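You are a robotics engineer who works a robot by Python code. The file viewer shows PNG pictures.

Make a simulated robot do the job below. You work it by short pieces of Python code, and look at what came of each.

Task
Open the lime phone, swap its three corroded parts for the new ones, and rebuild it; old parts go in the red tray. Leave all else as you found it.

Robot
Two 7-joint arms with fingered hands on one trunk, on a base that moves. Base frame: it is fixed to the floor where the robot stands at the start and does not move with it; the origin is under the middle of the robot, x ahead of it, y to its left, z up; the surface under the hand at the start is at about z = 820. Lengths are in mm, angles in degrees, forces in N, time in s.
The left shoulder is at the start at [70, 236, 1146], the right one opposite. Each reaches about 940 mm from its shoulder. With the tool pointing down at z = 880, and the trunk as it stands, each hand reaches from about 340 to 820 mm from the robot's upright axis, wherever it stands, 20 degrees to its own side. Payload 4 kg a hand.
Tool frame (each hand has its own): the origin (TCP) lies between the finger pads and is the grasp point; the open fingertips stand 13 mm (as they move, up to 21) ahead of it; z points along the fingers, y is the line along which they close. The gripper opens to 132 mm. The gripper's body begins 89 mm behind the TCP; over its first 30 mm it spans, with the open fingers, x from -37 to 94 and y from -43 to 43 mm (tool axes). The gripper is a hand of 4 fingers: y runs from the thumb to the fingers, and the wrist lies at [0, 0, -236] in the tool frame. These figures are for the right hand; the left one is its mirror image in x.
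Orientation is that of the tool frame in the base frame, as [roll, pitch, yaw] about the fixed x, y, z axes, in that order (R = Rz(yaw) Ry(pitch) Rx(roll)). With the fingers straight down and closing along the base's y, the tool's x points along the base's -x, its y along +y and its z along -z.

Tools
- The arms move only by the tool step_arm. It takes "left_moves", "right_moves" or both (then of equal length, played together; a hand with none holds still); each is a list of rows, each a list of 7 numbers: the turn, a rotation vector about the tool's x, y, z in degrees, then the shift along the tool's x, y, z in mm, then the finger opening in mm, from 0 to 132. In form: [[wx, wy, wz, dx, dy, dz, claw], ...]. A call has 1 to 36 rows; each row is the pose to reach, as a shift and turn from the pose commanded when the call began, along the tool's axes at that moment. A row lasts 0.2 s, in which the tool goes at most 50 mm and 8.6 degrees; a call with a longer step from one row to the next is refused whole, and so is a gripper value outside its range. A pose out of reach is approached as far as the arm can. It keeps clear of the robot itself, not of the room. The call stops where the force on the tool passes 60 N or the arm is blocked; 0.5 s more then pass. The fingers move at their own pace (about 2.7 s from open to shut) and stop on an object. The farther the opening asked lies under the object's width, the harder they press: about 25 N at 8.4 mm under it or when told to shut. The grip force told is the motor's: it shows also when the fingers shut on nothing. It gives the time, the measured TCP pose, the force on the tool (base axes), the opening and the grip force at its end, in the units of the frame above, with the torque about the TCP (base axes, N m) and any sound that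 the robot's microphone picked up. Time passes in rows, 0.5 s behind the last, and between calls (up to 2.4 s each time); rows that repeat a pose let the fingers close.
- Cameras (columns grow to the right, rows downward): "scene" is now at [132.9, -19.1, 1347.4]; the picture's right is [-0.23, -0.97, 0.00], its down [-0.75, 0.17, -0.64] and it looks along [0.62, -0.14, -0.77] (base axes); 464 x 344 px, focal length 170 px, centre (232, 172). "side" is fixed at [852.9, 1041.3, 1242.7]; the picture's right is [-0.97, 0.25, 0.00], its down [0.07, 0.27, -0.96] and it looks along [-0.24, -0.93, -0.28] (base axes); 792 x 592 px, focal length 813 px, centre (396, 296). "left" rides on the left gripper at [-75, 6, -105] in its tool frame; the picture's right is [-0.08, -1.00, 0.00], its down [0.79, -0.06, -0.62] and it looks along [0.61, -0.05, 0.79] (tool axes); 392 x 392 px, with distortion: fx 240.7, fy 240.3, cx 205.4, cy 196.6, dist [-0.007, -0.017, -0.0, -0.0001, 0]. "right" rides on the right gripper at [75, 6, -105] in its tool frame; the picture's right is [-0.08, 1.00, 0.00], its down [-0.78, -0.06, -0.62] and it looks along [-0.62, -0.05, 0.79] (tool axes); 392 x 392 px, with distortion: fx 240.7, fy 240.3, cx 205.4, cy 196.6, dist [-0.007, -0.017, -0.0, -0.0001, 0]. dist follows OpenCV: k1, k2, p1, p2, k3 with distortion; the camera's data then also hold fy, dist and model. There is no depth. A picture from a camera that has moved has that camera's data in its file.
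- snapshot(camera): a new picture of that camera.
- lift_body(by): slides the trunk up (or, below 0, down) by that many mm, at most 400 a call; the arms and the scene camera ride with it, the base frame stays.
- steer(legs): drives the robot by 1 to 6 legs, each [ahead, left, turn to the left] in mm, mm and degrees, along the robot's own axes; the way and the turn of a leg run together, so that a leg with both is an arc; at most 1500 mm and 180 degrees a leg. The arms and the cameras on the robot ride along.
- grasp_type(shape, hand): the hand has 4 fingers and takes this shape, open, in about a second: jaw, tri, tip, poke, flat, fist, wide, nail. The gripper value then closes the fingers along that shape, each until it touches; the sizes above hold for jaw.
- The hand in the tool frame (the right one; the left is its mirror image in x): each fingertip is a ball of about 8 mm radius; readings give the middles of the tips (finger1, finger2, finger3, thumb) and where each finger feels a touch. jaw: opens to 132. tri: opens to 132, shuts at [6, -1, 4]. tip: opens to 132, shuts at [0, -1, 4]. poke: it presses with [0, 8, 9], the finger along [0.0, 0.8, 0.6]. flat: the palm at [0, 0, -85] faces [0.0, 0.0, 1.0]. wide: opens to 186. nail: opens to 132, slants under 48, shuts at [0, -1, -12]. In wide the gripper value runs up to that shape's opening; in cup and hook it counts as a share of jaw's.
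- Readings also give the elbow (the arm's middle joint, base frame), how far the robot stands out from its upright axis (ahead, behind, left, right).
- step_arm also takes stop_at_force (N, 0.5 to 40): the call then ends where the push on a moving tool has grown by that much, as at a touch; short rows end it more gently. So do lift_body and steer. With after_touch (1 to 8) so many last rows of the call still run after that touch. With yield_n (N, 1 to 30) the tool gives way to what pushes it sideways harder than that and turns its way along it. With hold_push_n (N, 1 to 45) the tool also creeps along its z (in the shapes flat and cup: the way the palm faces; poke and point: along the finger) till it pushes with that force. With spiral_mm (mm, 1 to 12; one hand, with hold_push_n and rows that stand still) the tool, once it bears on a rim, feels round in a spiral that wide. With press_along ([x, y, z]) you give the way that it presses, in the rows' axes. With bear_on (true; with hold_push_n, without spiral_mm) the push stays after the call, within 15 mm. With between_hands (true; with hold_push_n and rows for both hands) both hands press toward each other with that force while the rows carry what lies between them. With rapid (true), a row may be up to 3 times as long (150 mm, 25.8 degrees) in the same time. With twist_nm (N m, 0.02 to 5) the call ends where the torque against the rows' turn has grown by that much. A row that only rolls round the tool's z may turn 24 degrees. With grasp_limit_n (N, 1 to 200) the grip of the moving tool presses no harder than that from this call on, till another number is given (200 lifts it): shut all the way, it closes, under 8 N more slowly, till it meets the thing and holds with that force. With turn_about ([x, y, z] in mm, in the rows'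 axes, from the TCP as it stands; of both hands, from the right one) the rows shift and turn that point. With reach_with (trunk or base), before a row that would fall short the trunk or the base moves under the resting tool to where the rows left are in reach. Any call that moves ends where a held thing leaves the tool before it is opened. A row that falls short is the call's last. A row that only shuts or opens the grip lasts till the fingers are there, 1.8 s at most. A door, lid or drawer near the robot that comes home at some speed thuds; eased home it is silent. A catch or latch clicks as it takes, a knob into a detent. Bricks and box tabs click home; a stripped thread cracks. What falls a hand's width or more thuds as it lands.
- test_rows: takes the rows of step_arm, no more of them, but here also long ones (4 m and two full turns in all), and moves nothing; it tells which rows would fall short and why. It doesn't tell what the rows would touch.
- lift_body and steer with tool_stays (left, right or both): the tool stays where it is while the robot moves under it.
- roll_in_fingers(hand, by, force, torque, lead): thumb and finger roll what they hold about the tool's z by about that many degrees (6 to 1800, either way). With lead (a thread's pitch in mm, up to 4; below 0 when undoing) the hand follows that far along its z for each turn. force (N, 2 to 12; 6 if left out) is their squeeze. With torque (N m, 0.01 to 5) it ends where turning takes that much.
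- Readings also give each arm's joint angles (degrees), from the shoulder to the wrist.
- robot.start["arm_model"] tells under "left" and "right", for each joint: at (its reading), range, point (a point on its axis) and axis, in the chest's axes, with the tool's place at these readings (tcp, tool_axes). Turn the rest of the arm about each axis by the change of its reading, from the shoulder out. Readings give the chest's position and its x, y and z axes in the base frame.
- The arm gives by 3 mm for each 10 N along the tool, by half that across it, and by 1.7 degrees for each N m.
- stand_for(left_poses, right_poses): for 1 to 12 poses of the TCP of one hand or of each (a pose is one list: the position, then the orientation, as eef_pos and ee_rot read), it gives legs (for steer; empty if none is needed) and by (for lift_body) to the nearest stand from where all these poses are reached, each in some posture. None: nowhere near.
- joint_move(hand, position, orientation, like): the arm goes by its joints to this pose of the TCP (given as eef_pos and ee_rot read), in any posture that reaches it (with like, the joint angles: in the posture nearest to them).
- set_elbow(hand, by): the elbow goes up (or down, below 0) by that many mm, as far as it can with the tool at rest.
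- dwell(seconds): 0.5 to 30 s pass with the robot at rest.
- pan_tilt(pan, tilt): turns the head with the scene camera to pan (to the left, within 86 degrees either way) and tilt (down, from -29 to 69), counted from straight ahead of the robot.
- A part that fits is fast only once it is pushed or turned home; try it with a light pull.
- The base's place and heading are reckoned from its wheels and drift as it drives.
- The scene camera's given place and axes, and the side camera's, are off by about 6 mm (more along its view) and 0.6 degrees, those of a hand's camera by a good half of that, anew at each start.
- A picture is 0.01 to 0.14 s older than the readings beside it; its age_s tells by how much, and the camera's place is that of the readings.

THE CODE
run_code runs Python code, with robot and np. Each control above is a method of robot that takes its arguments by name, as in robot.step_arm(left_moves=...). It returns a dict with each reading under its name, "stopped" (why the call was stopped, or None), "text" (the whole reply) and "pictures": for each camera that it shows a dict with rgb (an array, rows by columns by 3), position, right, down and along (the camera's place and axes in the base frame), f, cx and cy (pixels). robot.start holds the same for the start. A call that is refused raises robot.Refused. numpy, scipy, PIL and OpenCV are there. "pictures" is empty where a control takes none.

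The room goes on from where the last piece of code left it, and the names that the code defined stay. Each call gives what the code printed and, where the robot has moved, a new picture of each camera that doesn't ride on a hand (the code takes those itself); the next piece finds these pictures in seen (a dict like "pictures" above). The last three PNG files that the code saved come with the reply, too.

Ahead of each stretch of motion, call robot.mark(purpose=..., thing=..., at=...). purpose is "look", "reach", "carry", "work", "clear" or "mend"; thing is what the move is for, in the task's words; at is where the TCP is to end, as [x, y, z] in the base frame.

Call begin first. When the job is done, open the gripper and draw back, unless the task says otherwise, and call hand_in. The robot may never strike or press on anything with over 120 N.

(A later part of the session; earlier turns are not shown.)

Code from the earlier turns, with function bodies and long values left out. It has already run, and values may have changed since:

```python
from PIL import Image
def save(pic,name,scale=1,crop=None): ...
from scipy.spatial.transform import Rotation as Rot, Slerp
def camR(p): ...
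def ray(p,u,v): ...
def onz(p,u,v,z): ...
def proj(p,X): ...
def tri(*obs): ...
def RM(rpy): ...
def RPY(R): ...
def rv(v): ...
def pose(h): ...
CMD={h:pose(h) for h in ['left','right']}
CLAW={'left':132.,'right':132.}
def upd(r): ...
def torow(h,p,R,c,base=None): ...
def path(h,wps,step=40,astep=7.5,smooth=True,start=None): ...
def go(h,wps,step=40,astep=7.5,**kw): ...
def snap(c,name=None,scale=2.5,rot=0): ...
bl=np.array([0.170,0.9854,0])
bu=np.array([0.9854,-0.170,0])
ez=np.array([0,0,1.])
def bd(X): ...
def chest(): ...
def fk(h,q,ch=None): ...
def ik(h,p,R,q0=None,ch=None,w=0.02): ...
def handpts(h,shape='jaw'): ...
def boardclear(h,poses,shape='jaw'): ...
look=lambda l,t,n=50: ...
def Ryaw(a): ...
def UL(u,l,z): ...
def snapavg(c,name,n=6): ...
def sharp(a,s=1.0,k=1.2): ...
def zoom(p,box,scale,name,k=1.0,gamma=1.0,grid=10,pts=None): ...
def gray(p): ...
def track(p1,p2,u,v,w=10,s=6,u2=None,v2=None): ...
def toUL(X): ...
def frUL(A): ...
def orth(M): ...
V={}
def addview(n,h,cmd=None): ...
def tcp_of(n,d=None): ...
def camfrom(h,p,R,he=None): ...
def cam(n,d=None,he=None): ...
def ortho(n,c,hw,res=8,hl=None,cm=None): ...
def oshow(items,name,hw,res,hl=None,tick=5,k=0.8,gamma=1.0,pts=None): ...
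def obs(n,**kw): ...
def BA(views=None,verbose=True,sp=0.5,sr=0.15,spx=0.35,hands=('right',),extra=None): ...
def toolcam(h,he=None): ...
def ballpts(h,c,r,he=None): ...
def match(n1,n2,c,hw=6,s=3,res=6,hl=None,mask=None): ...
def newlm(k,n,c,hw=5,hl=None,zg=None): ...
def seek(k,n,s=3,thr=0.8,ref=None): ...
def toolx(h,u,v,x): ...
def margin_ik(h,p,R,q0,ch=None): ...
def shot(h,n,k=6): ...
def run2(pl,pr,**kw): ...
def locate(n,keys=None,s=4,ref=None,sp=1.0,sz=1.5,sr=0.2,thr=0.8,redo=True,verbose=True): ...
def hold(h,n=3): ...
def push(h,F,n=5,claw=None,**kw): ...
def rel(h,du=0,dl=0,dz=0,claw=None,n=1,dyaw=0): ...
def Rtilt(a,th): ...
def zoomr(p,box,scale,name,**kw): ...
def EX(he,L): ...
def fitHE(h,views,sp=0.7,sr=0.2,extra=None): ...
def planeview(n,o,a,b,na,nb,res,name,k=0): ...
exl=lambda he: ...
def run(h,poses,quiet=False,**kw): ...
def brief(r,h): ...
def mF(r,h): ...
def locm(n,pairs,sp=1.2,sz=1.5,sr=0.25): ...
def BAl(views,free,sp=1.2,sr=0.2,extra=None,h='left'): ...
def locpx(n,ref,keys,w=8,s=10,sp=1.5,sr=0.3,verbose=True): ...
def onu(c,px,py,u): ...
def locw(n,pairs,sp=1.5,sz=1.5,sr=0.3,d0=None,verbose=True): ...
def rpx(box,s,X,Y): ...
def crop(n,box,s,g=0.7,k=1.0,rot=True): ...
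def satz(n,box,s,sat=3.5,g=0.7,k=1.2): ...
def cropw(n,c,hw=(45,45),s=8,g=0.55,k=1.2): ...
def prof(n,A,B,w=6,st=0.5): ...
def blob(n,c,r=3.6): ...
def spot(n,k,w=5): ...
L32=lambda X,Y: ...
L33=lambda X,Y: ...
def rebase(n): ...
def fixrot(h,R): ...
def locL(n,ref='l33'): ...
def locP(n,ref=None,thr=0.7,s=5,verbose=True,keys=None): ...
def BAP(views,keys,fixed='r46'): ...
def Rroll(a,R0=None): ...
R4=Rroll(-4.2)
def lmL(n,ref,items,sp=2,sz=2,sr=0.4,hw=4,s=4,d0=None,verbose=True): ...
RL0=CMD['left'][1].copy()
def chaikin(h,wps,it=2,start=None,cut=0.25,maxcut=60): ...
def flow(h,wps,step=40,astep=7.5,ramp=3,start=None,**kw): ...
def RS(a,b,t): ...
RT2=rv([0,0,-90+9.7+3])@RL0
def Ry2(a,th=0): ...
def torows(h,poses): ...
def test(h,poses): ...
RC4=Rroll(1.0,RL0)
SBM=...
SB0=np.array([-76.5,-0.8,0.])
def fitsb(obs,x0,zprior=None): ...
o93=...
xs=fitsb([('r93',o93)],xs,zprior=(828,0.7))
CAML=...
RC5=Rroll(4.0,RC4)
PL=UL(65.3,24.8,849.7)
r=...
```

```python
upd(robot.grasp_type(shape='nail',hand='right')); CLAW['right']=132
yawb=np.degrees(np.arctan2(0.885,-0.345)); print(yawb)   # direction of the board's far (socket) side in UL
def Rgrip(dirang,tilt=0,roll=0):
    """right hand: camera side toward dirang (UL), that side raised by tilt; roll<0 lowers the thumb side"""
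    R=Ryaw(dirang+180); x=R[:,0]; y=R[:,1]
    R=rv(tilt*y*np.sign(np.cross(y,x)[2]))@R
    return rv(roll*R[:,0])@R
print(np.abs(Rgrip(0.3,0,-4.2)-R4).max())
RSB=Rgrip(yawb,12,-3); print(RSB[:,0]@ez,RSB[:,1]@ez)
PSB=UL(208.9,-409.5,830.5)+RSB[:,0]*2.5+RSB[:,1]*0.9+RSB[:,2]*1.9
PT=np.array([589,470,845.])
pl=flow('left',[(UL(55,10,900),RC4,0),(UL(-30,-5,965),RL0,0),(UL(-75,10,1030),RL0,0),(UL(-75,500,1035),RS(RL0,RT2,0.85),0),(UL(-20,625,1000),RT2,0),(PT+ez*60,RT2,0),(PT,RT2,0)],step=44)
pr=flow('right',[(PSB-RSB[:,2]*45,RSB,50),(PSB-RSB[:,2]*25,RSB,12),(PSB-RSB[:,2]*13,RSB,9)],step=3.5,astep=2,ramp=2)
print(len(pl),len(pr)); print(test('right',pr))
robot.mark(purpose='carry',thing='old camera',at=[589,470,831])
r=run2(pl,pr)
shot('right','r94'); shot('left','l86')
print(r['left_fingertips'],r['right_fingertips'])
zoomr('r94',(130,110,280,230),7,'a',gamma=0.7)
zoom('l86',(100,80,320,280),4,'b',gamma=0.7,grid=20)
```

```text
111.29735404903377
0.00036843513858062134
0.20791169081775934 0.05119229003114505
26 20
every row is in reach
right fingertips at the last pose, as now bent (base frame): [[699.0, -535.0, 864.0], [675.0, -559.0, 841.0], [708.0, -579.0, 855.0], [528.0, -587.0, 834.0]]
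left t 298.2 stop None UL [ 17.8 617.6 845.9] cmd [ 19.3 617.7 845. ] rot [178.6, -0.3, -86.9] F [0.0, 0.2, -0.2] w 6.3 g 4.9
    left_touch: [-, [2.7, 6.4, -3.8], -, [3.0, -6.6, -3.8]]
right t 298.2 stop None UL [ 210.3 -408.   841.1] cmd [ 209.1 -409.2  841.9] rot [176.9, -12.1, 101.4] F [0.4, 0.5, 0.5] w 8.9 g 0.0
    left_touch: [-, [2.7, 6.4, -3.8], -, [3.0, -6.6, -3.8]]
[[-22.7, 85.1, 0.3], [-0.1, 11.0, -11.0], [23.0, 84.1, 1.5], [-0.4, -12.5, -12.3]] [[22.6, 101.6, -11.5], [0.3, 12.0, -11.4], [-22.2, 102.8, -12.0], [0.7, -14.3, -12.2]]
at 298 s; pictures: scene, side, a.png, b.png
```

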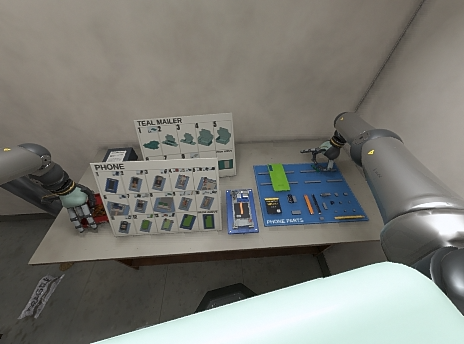

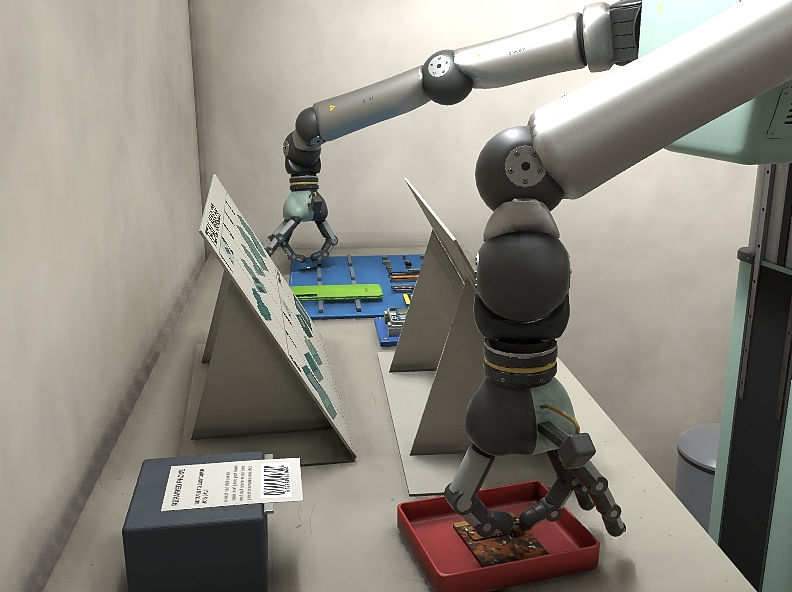

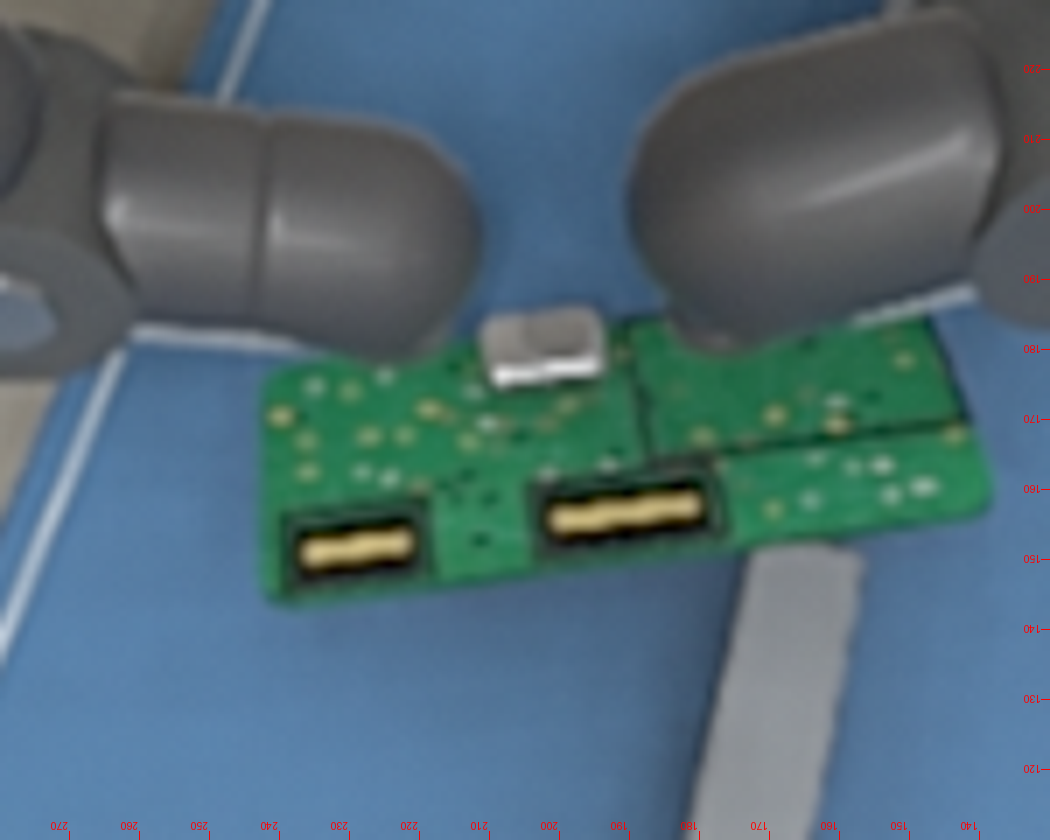

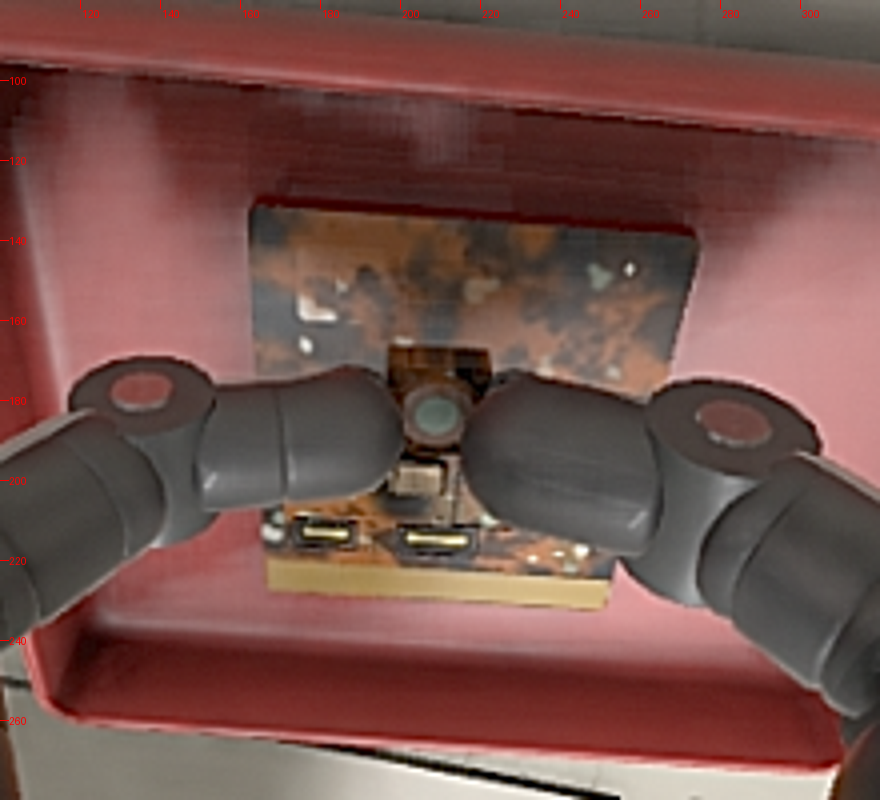

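```python
b=(130,110,280,230)
o94={k:rpx(b,7,*v) for k,v in {'FL':(999,518),'FR':(262,612),'NR':(262,365),'NL':(930,312),'o1':(700,505),'o2':(550,519),'b1':(413,543),'b2':(302,555),'rc':(652,460),'rl':(970,420),'rn':(630,322),'u1':(600,306),'u2':(480,316)}.items()}
xs1=fitsb([('r94',o94)],xs)
xs2=fitsb([('r93',o93),('r94',o94)],xs)
for k in o94:
    X,e=tri((cam('r93'),*o93[k]),(cam('r94'),*o94[k])); print(k,toUL(X),e)
print(toUL(cam('r93')['position']),toUL(cam('r94')['position']),toUL(PSB))
oshow([('r93',(205,-400,835)),('r94',(205,-400,835))],'a',45,8,hl=45,tick=5,gamma=0.7)
```

```text
usb [ 209.28 -409.38  833.64] rms 1.0811537927760244 normal UL [ 0.13 -0.3   0.95] u-axis [-0.36  0.88  0.33]
FL [ 175.43 -404.68  839.89]
FR [ 222.51 -384.83  839.47]
NR [ 230.6  -404.2   832.26]
NL [ 183.57 -423.93  832.71]
usb [ 209.17 -409.64  832.26] rms 0.9476449887390666 normal UL [ 0.13 -0.28  0.95] u-axis [-0.35  0.88  0.31]
FL [ 175.38 -404.52  838.53]
FR [ 222.65 -385.14  837.68]
NR [ 230.53 -404.7   830.74]
NL [ 183.32 -423.96  831.62]
FL [ 174.17 -407.96  829.98] [0.08, 0.08]
FR [ 223.64 -385.75  833.93] [0.18, 0.18]
NR [ 231.62 -405.3   828.06] [0.35, 0.35]
NL [ 183.52 -416.79  843.29] [0.13, 0.13]
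o1 [ 195.55 -402.76  830.93] [0.18, 0.18]
o2 [ 206.   -398.72  830.81] [0.21, 0.21]
b1 [ 214.47 -393.14  835.19] [0.3, 0.3]
b2 [ 222.26 -390.43  833.95] [0.17, 0.17]
rc [ 200.01 -406.19  827.85] [0.14, 0.14]
rl [ 177.08 -416.37  826.59] [0.14, 0.14]
rn [ 204.81 -419.09  822.66] [0.24, 0.24]
u1 [ 207.17 -417.2   828.9 ] [0.08, 0.08]
u2 [ 215.28 -412.5   831.95] [0.47, 0.47]
[ 190.77 -329.61  993.78] [ 195.37 -365.11  953.01] [ 208.78 -406.47  829.21]
at 298 s; pictures: a.png
```

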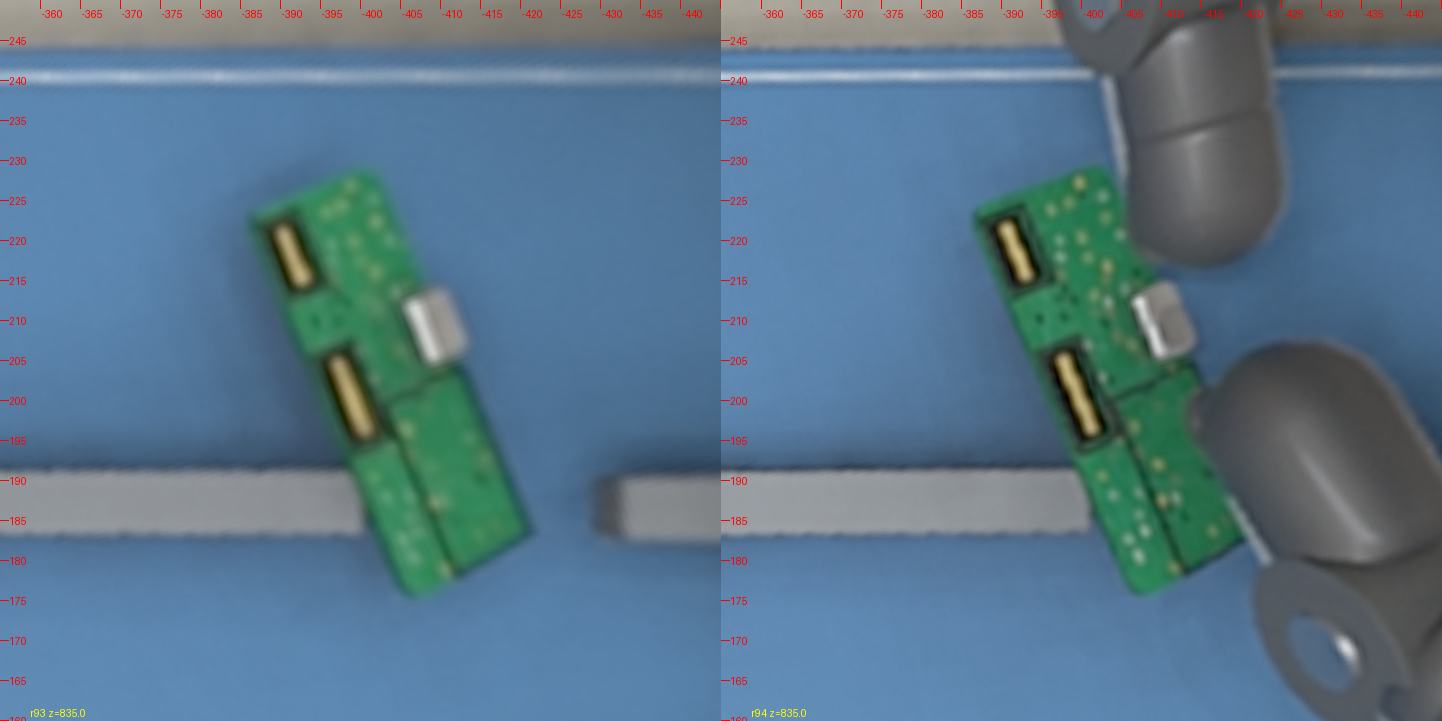

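```python
o94b={k:v for k,v in o94.items() if k!='NL'}
xs1=fitsb([('r94',o94b)],xs)
sds=[robot.snapshot(camera='side') for i in range(6)]
print(sds[0].keys())
im=np.mean([np.asarray((s['pictures']['side'] if 'pictures' in s else s)['rgb'],float) for s in sds],0)
sd2=dict((sds[0]['pictures']['side'] if 'pictures' in sds[0] else sds[0])); sd2['rgb']=im
B=np.stack([bu,bl,ez],1)
def sbpts(x,ks): return x[:3]+(rv(x[3:])@B@(np.array([SBM[k] for k in ks])-SB0).T).T
p,R=CMD['right']
W=list(sbpts(xs1,['FL','FR','NR','NL','u1','u2']))+[UL(183.2,-321.5,835),UL(191.4,-321.5,835),UL(183.2,-321.5,827),UL(191.4,-321.5,827),UL(183.2,-432,835),UL(191.4,-432,835),p+R@np.array([0.3,12,-11.4]),p+R@np.array([0.7,-14.3,-12.2]),p+R@np.array([0,8,-3]),p+R@np.array([0,-8,-3.5])]
zoom(sd2,(285,240,345,290),16,'a',gamma=0.8,pts=proj(sd2,np.array(W)),grid=5)
```

```text
usb [ 209.51 -409.56  833.32] rms 0.669881010563731 normal UL [ 0.12 -0.28  0.95] u-axis [-0.37  0.88  0.31]
FL [ 175.55 -405.03  839.12]
FR [ 222.5  -384.86  839.03]
NR [ 230.8  -404.25  832.13]
NL [ 183.91 -424.3   832.25]
dict_keys(['stopped', 'text', 'taken', 'pictures'])
at 298 s; pictures: a.png
```

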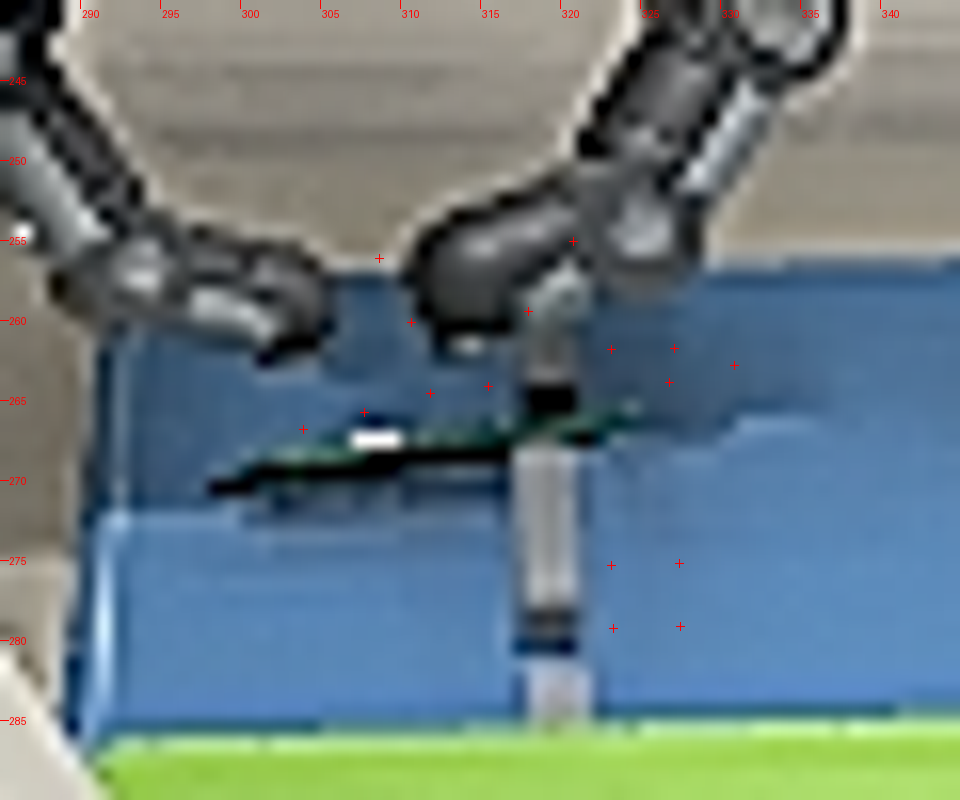

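```python
Ub=UL(209.7,-410.2,831.7); nb=rv(xs1[3:])@ez
RSB=Rgrip(112.3,15,-3)
PSB=Ub+nb*1.0+RSB[:,2]*3.0+RSB[:,0]*2.2+RSB[:,1]*0.9
print(toUL(PSB),CMD['right'][1].T@(Ub-CMD['right'][0]))
robot.mark(purpose='reach',thing='new sub board',at=PSB.tolist())
pr=flow('right',[(PSB-RSB[:,2]*6,RSB,8),(PSB-RSB[:,2]*1.0,RSB,8)],step=3,astep=2,ramp=1); pr+=[pr[-1]]*2
pl=[(np.array([589,470,z]),RT2,0) for z in (844,842,839.5,837,836)]
r=run2(pl,pr,grasp_limit_n=2.5)
print(r['left_fingertips'],r['right_fingertips'])
shot('right','r95')
zoomr('r95',(130,110,280,230),7,'a',gamma=0.7)
def sideavg(k=6):
    s=[robot.snapshot(camera='side')['pictures']['side'] for i in range(k)]; d=dict(s[0]); d['rgb']=np.mean([np.asarray(q['rgb'],float) for q in s],0); return d
zoom(sideavg(),(275,245,345,285),14,'b',gamma=0.8,grid=5)
```

```text
[ 209.69 -407.38  830.37] [-3.17 -0.34  9.76]
left t 299.1 stop None UL [ 17.9 616.9 844.6] cmd [ 19.3 617.7 836. ] rot [178.6, -0.3, -86.9] F [0.0, 0.4, -0.5] w 4.3 g 2.6
    left_touch: [-, [-0.7, 4.7, -3.6], -, [0.0, -7.4, -4.4]] | right hand out of reach, approached as far as the arm can: row 2 (row 2: joint 3 at its end (1 is at the shoulder); short by 4.0 mm and 2.0 degrees)
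right t 299.1 stop None UL [ 211.2 -405.9  840.4] cmd [ 209.7 -407.6  831.3] rot [176.9, -12.5, 101.5] F [-1.2, 0.4, -0.1] w 8.9 g 0.2
    left_touch: [-, [-0.7, 4.7, -3.6], -, [0.0, -7.4, -4.4]] | right hand out of reach, approached as far as the arm can: row 2 (row 2: joint 3 at its end (1 is at the shoulder); short by 4.0 mm and 2.0 degrees)
[[-23.0, 89.8, -1.8], [0.4, 8.8, -10.6], [22.5, 89.9, -2.6], [-0.1, -12.0, -12.4]] [[22.6, 101.6, -11.5], [0.3, 12.0, -11.4], [-22.2, 102.8, -12.0], [0.7, -14.3, -12.2]]
at 299 s; pictures: scene, side, a.png, b.png
```

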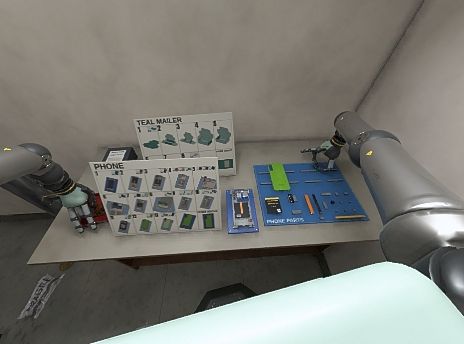

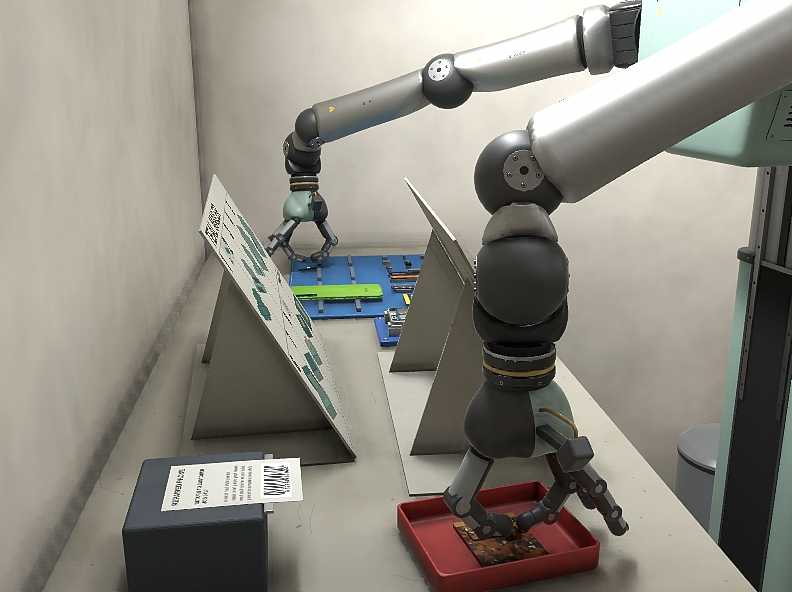

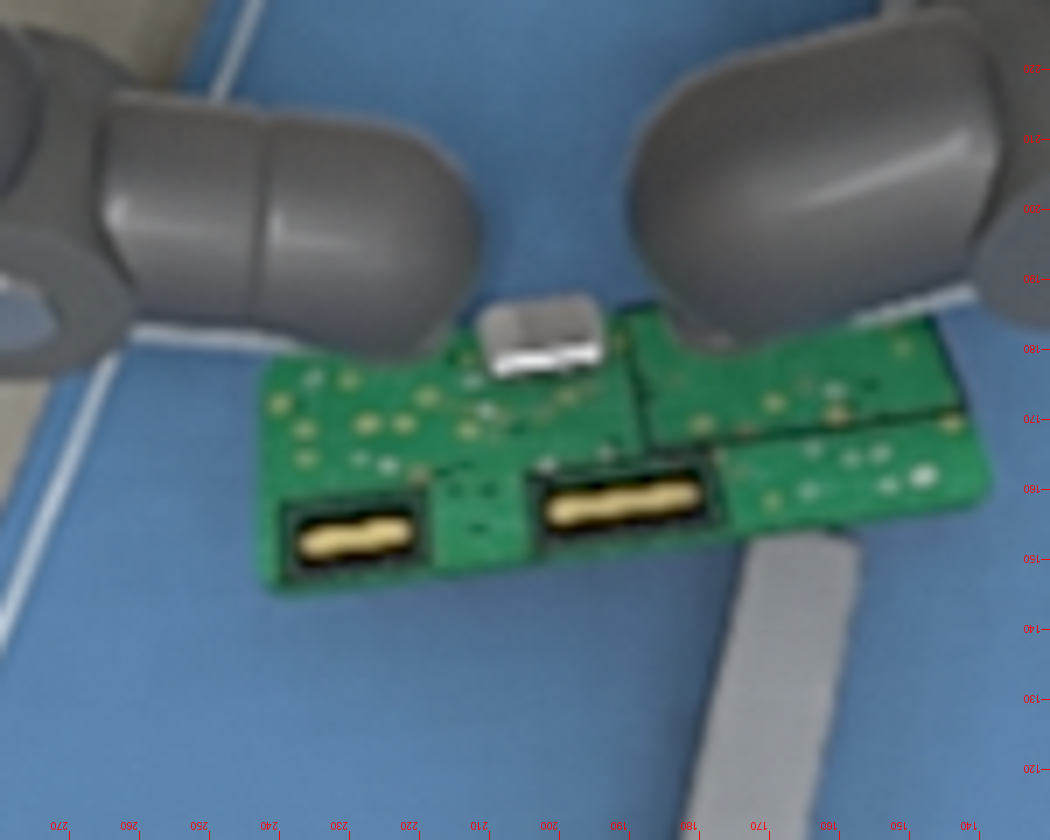

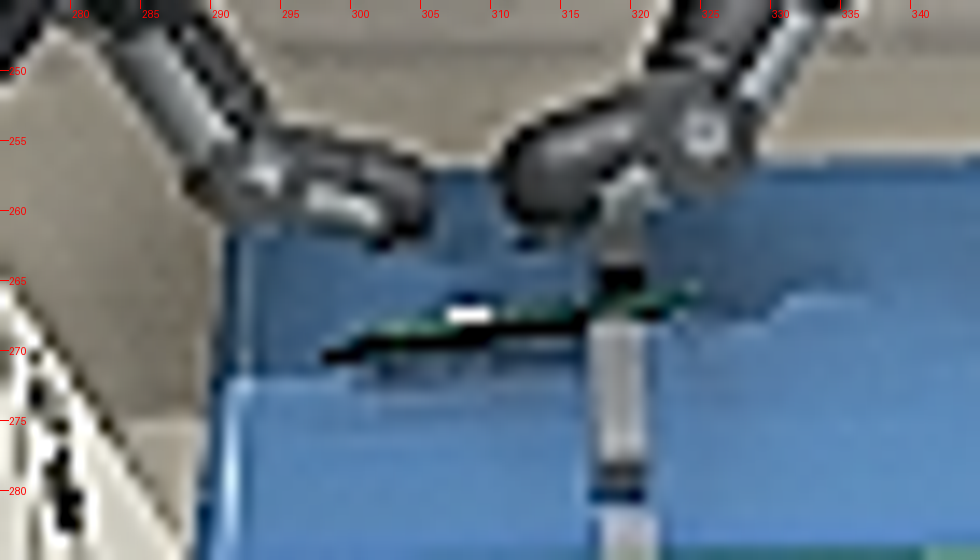

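```python
print(r['text'])
shot('left','l87'); zoom('l87',(150,130,270,230),7,'a',gamma=0.6)
# where are the commanded poses? a zero row in test_rows tells the fingertips of the commanded pose
print(robot.test_rows(right_moves=[[0,0,0,0,0,0,8]])['text']); print(robot.test_rows(left_moves=[[0,0,0,0,0,0,0]])['text'])
for q in pr[:3]: print(q[0]+q[1]@np.array([0.3,12,-11.4]),q[0]+q[1]@np.array([22.6,101.6,-11.5]))
p,R=pose('right'); print('read',p+R@np.array([0.3,12,-11.4]),p+R@np.array([22.6,101.6,-11.5]))
print([ (j['range']) for j in robot.start['arm_model']['right']['joints']] if 'joints' in robot.start['arm_model']['right'] else robot.start['arm_model']['right'])
```

```text
t: 299.1
left_eef_pos: [587.5, 469.4, 844.6]
left_ee_rot: [178.6, -0.3, -86.9]
left_contact_force: [0.0, 0.4, -0.5]
left_moment: [0.0, -0.02, -0.01]
left_width: 4.3
left_gripper_force: 2.6
left_shape: nail
left_fingertips: [[-23.0, 89.8, -1.8], [0.4, 8.8, -10.6], [22.5, 89.9, -2.6], [-0.1, -12.0, -12.4]]
left_touch: [-, [-0.7, 4.7, -3.6], -, [0.0, -7.4, -4.4]]
left_joint angles: [92.4, 45.9, -125.8, 62.0, -60.8, 17.5, -67.0]
left_elbow: [329.1, 469.2, 1284.1]
right_eef_pos: [604.1, -571.4, 840.4]
right_ee_rot: [176.9, -12.5, 101.5]
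right_contact_force: [-1.2, 0.4, -0.1]
right_moment: [-0.01, -0.01, 0.01]
right_width: 8.9
right_gripper_force: 0.2
right_shape: nail
right_fingertips: [[22.6, 101.6, -11.5], [0.3, 12.0, -11.4], [-22.2, 102.8, -12.0], [0.7, -14.3, -12.2]]
right_joint angles: [79.0, 35.9, -146.2, 16.9, -42.7, 65.2, 91.1]
right_elbow: [353.4, -425.6, 1209.7]
right hand out of reach, approached as far as the arm can: row 2 (row 2: joint 3 at its end (1 is at the shoulder); short by 4.0 mm and 2.0 degrees)
left joints allow a turn about the tool's z of: [110.0, -260.0]
right joints allow a turn about the tool's z of: [80.0, -260.0]
trunk travel left (down, up): [-772.0, 168.0]
robot x, y, heading: [-0.9, -0.1, -0.1]
stands out: [721.0, 288.0, 571.0, 678.0]
chest position: [5.2, -0.8, 1289.4]
chest axes: [[1.0, 0.0, -0.0042], [0.0, 1.0, 0.0002], [0.0042, -0.0002, 1.0]]
head pan, tilt: [-13.0, 50.2]
every row is in reach
right fingertips at the last pose, as now bent (base frame): [[698.0, -533.0, 864.0], [614.0, -572.0, 853.0], [708.0, -577.0, 854.0], [589.0, -577.0, 852.0]]
every row is in reach
left fingertips at the last pose, as now bent (base frame): [[496.0, 489.0, 847.0], [579.0, 470.0, 854.0], [499.0, 443.0, 847.0], [600.0, 471.0, 855.0]]
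[ 613.35 -574.29  852.36] [ 696.75 -535.83  861.93]
[ 613.8  -574.37  849.64] [ 696.95 -535.49  859.68]
[ 614.09 -574.15  846.94] [ 697.07 -535.01  857.28]
read [ 615.7  -571.4   852.21] [ 699.24 -533.28  861.87]
{'at': [-24.69, 136.46, 26.11, 116.61, -62.68, 32.86, 55.74], 'range': [[-66.0, 170.0], [-23.0, 147.0], [-147.0, 147.0], [2.0, 144.0], [-84.0, 84.0], [-115.0, 115.0], [-172.0, 172.0]], 'point': [[66.3, -161.5, 0.6], [66.3, -234.7, 0.7], [97.6, -306.5, 69.4], [200.3, -463.8, 226.9], [420.4, -312.4, 137.0], [456.0, -336.4, 71.3], [456.3, -336.5, 16.3]], 'axis': [[0.0, -1.0, 0.0007], [-0.9099, 0.0003, 0.4147], [0.3007, -0.6884, 0.6601], [-0.1439, 0.6515, 0.7449], [0.6911, -0.4726, 0.5468], [0.5632, 0.8263, 0.0023], [0.0054, -0.0009, -1.0]], 'slides': [False, False, False, False, False, False, False], 'tcp': [457.3, -336.7, -165.1], 'tool_axes': [[-1.0, 0.0004, -0.0054], [0.0004, 1.0, -0.0009], [0.0054, -0.0009, -1.0]]}
at 299 s; pictures: scene, side, a.png
```

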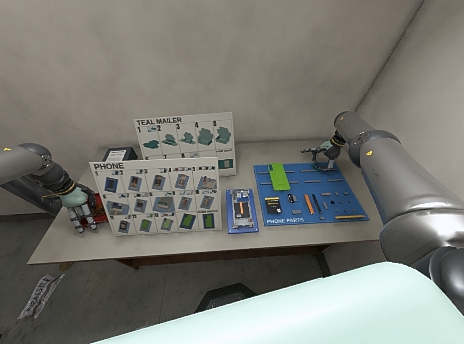

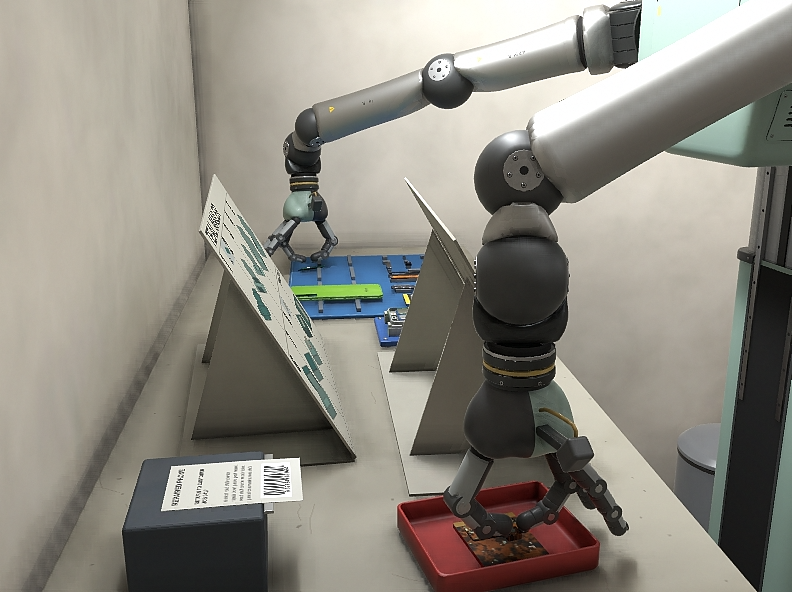

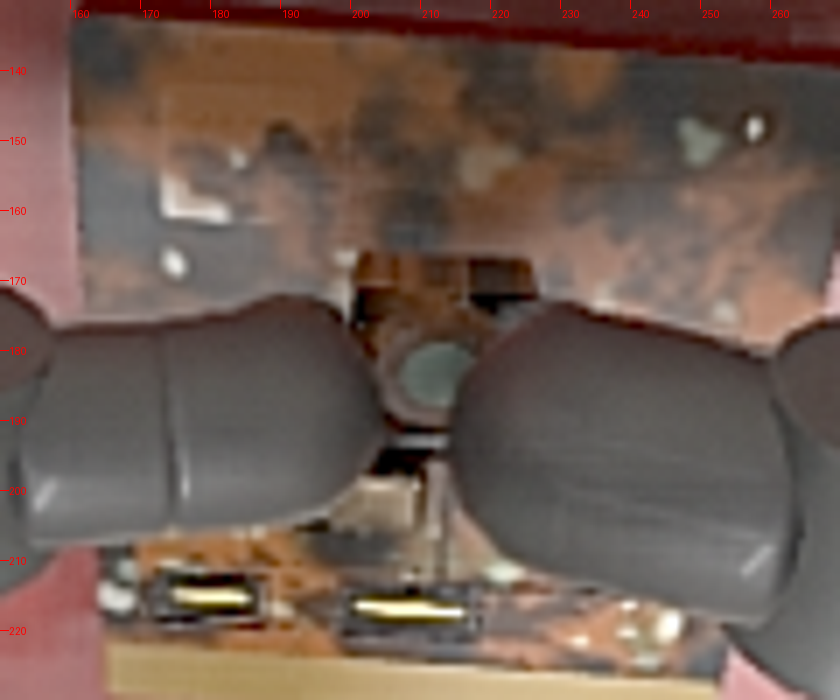

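```python
CMD['left']=(np.array([589,470,843.8]),RT2)
P0=np.array([589,470,831.3])
robot.mark(purpose='carry',thing='old camera',at=P0.tolist())
r=run('left',[(np.array([589,470,z]),RT2,0) for z in (842,839,836,833.5,832,831.3,831.3)])
print(r['left_fingertips'])
robot.mark(purpose='clear',thing='old camera',at=[575,490,960])
r=run('left',[(P0,RT2,13)]+flow('left',[(P0+ez*60,RT2,13),(UL(-15,625,965),RT2,16)],step=30,ramp=2))
shot('left','l88'); zoom('l88',(130,60,300,200),6,'a',gamma=0.6)
for by in (-50,-80):
    pass
print(robot.stand_for(right_poses=[list(PSB)+list(np.degrees(Rot.from_matrix(RSB).as_euler('xyz')))])['text'])
```

```text
left t 300.7 stop None UL [ 17.8 618.  830.4] cmd [ 19.3 617.7 831.3] rot [178.6, -0.3, -86.9] F [0.1, -0.4, 0.3] w 3.3 g 3.4
    left_touch: [-, [0.2, 2.3, -3.8], -, [-2.1, -8.3, -3.8]]
[[-22.8, 92.7, -3.9], [-0.3, 8.7, -10.9], [23.1, 93.7, -4.6], [0.2, -11.4, -12.4]]
left t 303.4 stop None UL [-16.6 623.9 964.1] cmd [-15.  624.9 965. ] rot [178.7, -0.3, -86.9] F [0.1, -0.4, 0.8] w 16.4 g 0.1
    left_touch: [-, -, -, [-0.1, -17.4, -2.6]]
legs: [[75.0, -150.0, 0.0]]
by: 0.0
at 303 s; pictures: scene, side, a.png
```

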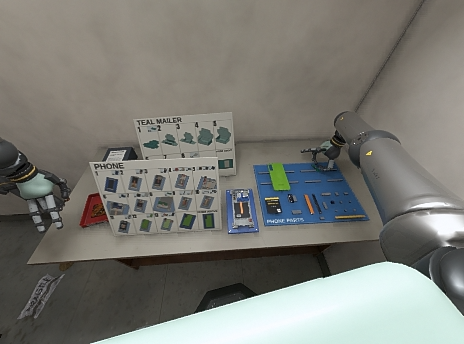

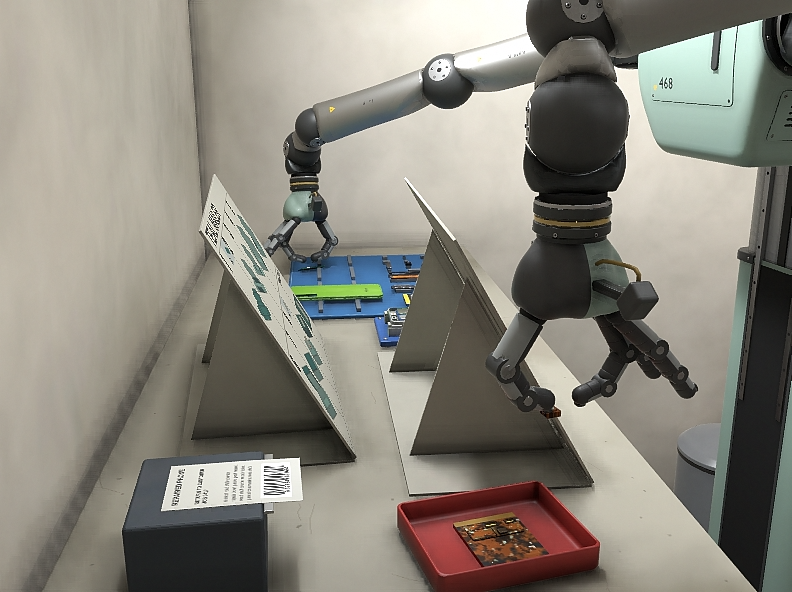

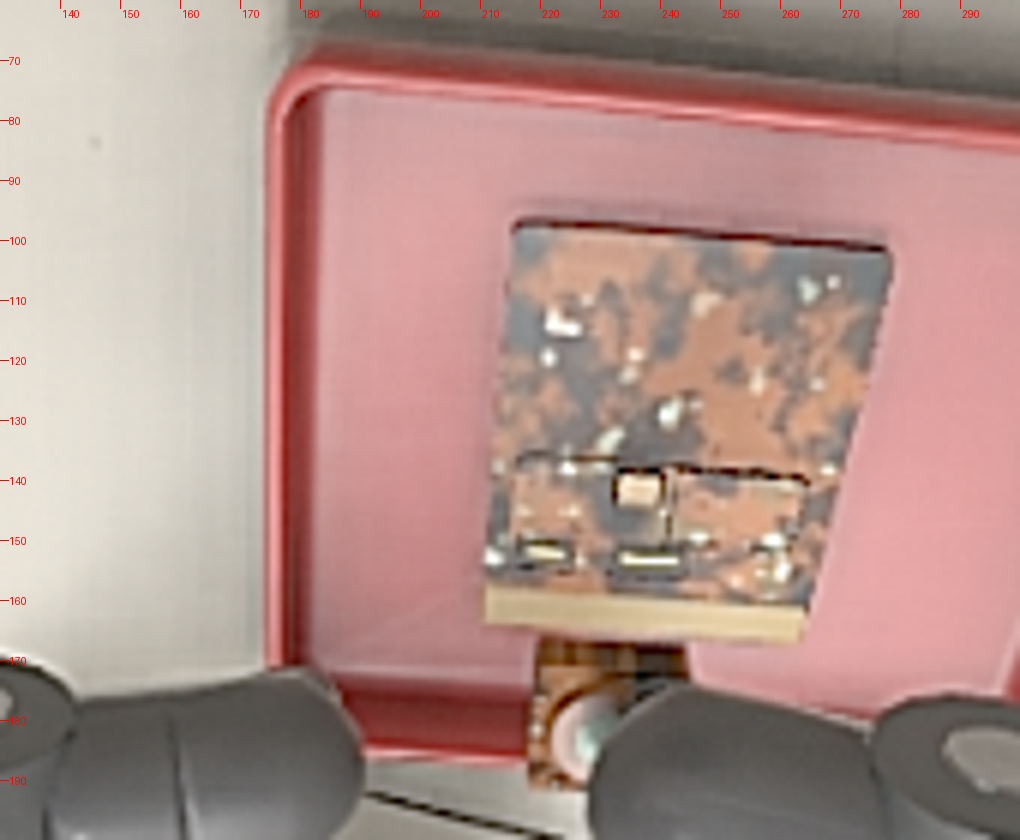

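```python
c=cam('l88'); tc=toolcam('left')
def toolz(h,u,v,z):
    o,d=ray(toolcam(h),u,v); return o+d*(z-o[2])/d[2]
for px in [(219.3,171),(218.3,191),(244,171),(227.5,184)]: print(px,toolz('left',*px,-3.5))
for px in [(232.5,139),(240.3,139.3),(240,144.3),(232.3,144)]: print('usb',onz(c,*px,833.3))
for px in [(215.5,98),(278,102.5),(263.5,167),(210.5,163.5)]: print('batt',onz(c,*px,829.7))
zoom('l88',(205,160,260,200),16,'a',gamma=0.6)
zoom(sideavg(),(505,375,605,435),10,'b',gamma=0.7,grid=5)
```

```text
(219.3, 171) [-6.63 -5.43 -3.5 ]
(218.3, 191) [ 5.61 -6.16 -3.5 ]
(244, 171) [ -7.41 -17.49  -3.5 ]
(227.5, 184) [  0.86 -10.39  -3.5 ]
usb [585.29 446.13 833.3 ]
usb [593.42 446.88 833.3 ]
usb [594.31 441.23 833.3 ]
usb [586.17 440.48 833.3 ]
batt [561.74 483.87 829.7 ]
batt [621.89 487.56 829.7 ]
batt [627.6  415.22 829.7 ]
batt [566.73 411.52 829.7 ]
at 303 s; pictures: a.png, b.png
```

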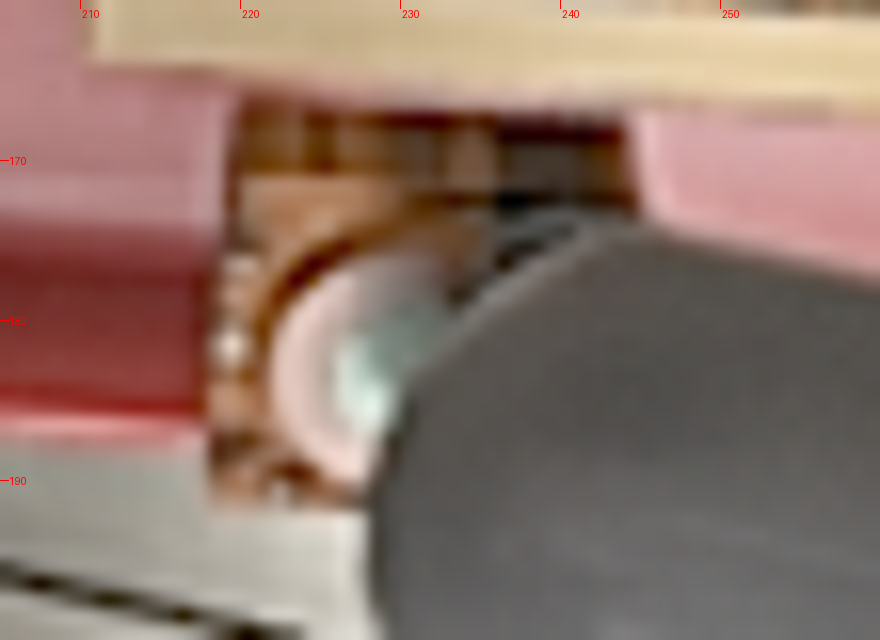

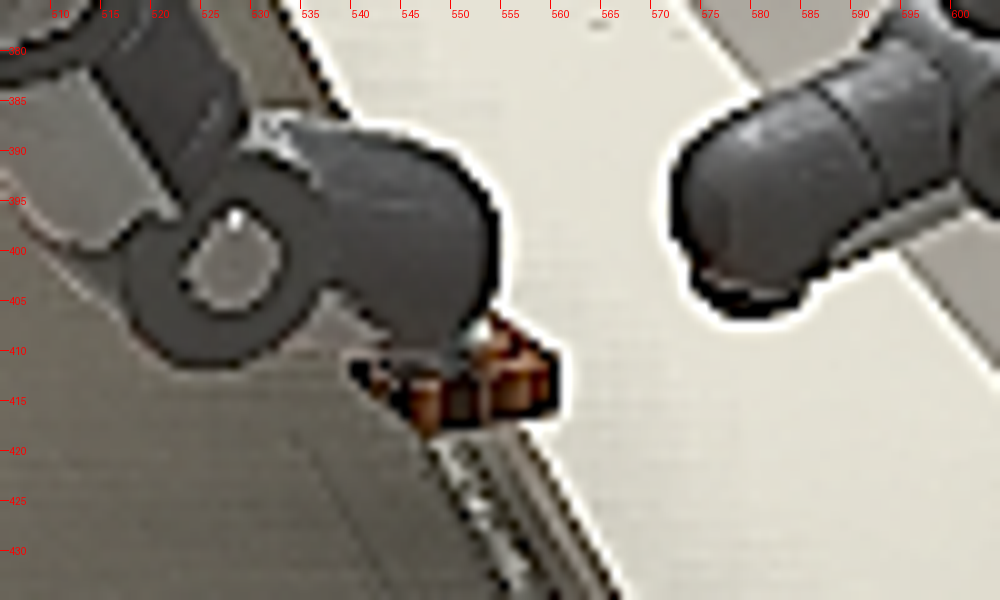

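```python
P0=np.array([585.7,443.2,832.4])
robot.mark(purpose='mend',thing='old camera',at=P0.tolist())
r=run('left',flow('left',[(np.array([580,452,900.]),RT2,16),(P0+ez*30,RT2,16),(P0+ez*6,RT2,16)],step=22,ramp=2)+[(P0+ez*z,RT2,16) for z in (4,2.5,1.2,0,0,0)])
shot('left','l89'); zoom('l89',(170,140,280,225),8,'a',gamma=0.6)
zoom(sideavg(),(455,490,555,560),9,'b',gamma=0.6,grid=5)
```

```text
left t 306.8 stop None UL [ 19.6 590.6 833. ] cmd [ 20.6 590.8 832.4] rot [178.9, -0.2, -86.9] F [0.3, 0.1, 4.6] w 16.5 g 0.0
    left_mean force: [0.21, 0.09, 3.74] | left_touch: [-, -, -, [-1.0, -11.1, -3.9]] | right_mean force: [0.07, 0.39, 0.03]
at 307 s; pictures: scene, side, a.png, b.png
```

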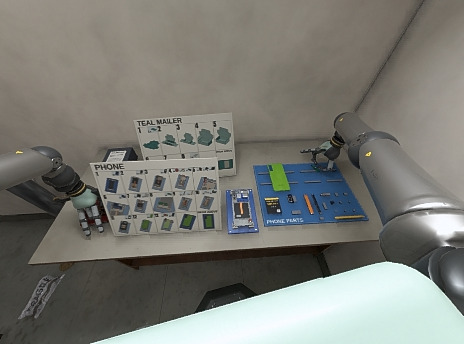

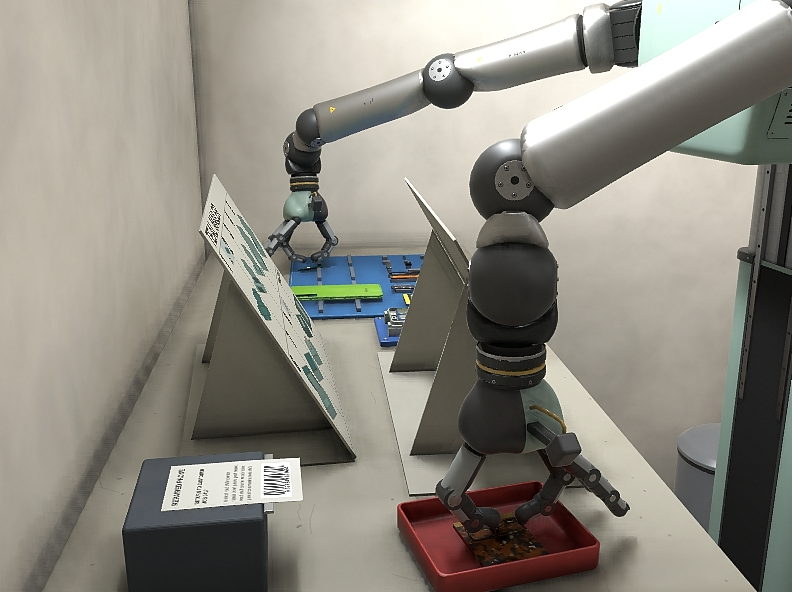

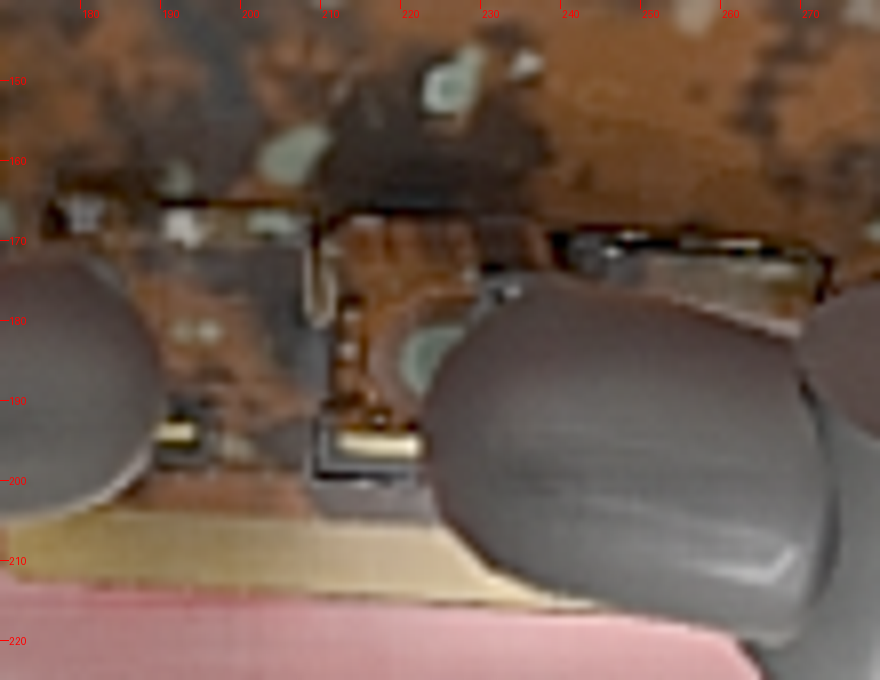

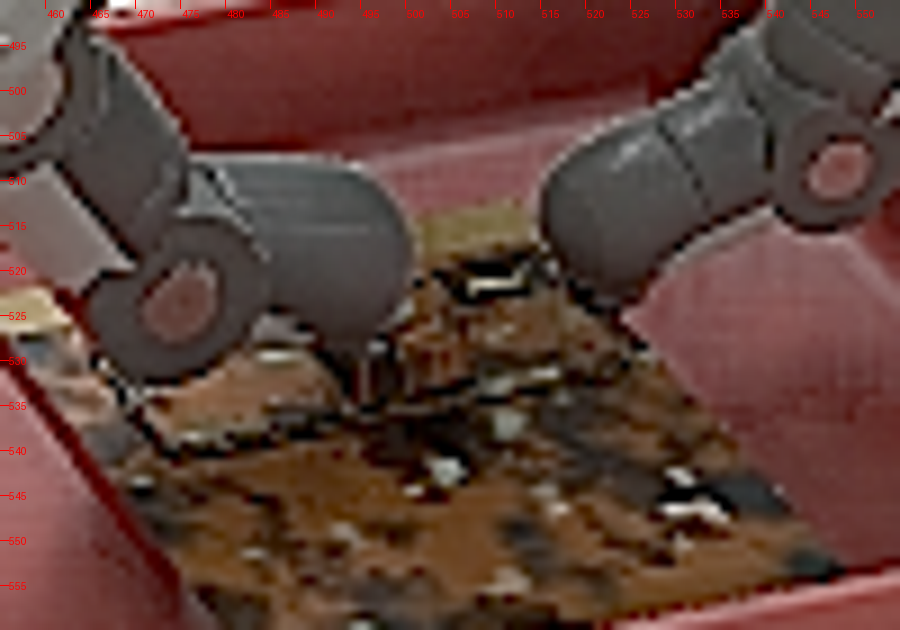

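```python
P1=P0+np.array([4.0,0.2,-0.4])
r=run('left',[(P0+ez*2.5,RT2,16),(P1+ez*4,RT2,16),(P1+ez*3,RT2,16)]+[(P1+ez*z,RT2,16) for z in (1.5,0,0,0)])
shot('left','l90'); zoom('l90',(170,140,280,225),8,'a',gamma=0.6)
zoom(sideavg(),(455,490,555,560),9,'b',gamma=0.6,grid=5)
```

```text
left t 308.3 stop None UL [ 24.8 590.7 833.6] cmd [ 24.5 591.6 832. ] rot [179.0, -0.2, -86.9] F [1.9, 0.2, 5.3] w 17.1 g 0.1
    left_mean force: [1.1, 0.43, 6.12] | left_touch: [-, -, -, [-1.6, -11.1, -4.0]] | right_mean force: [0.39, -0.17, -0.27]
at 308 s; pictures: scene, side, a.png, b.png
```

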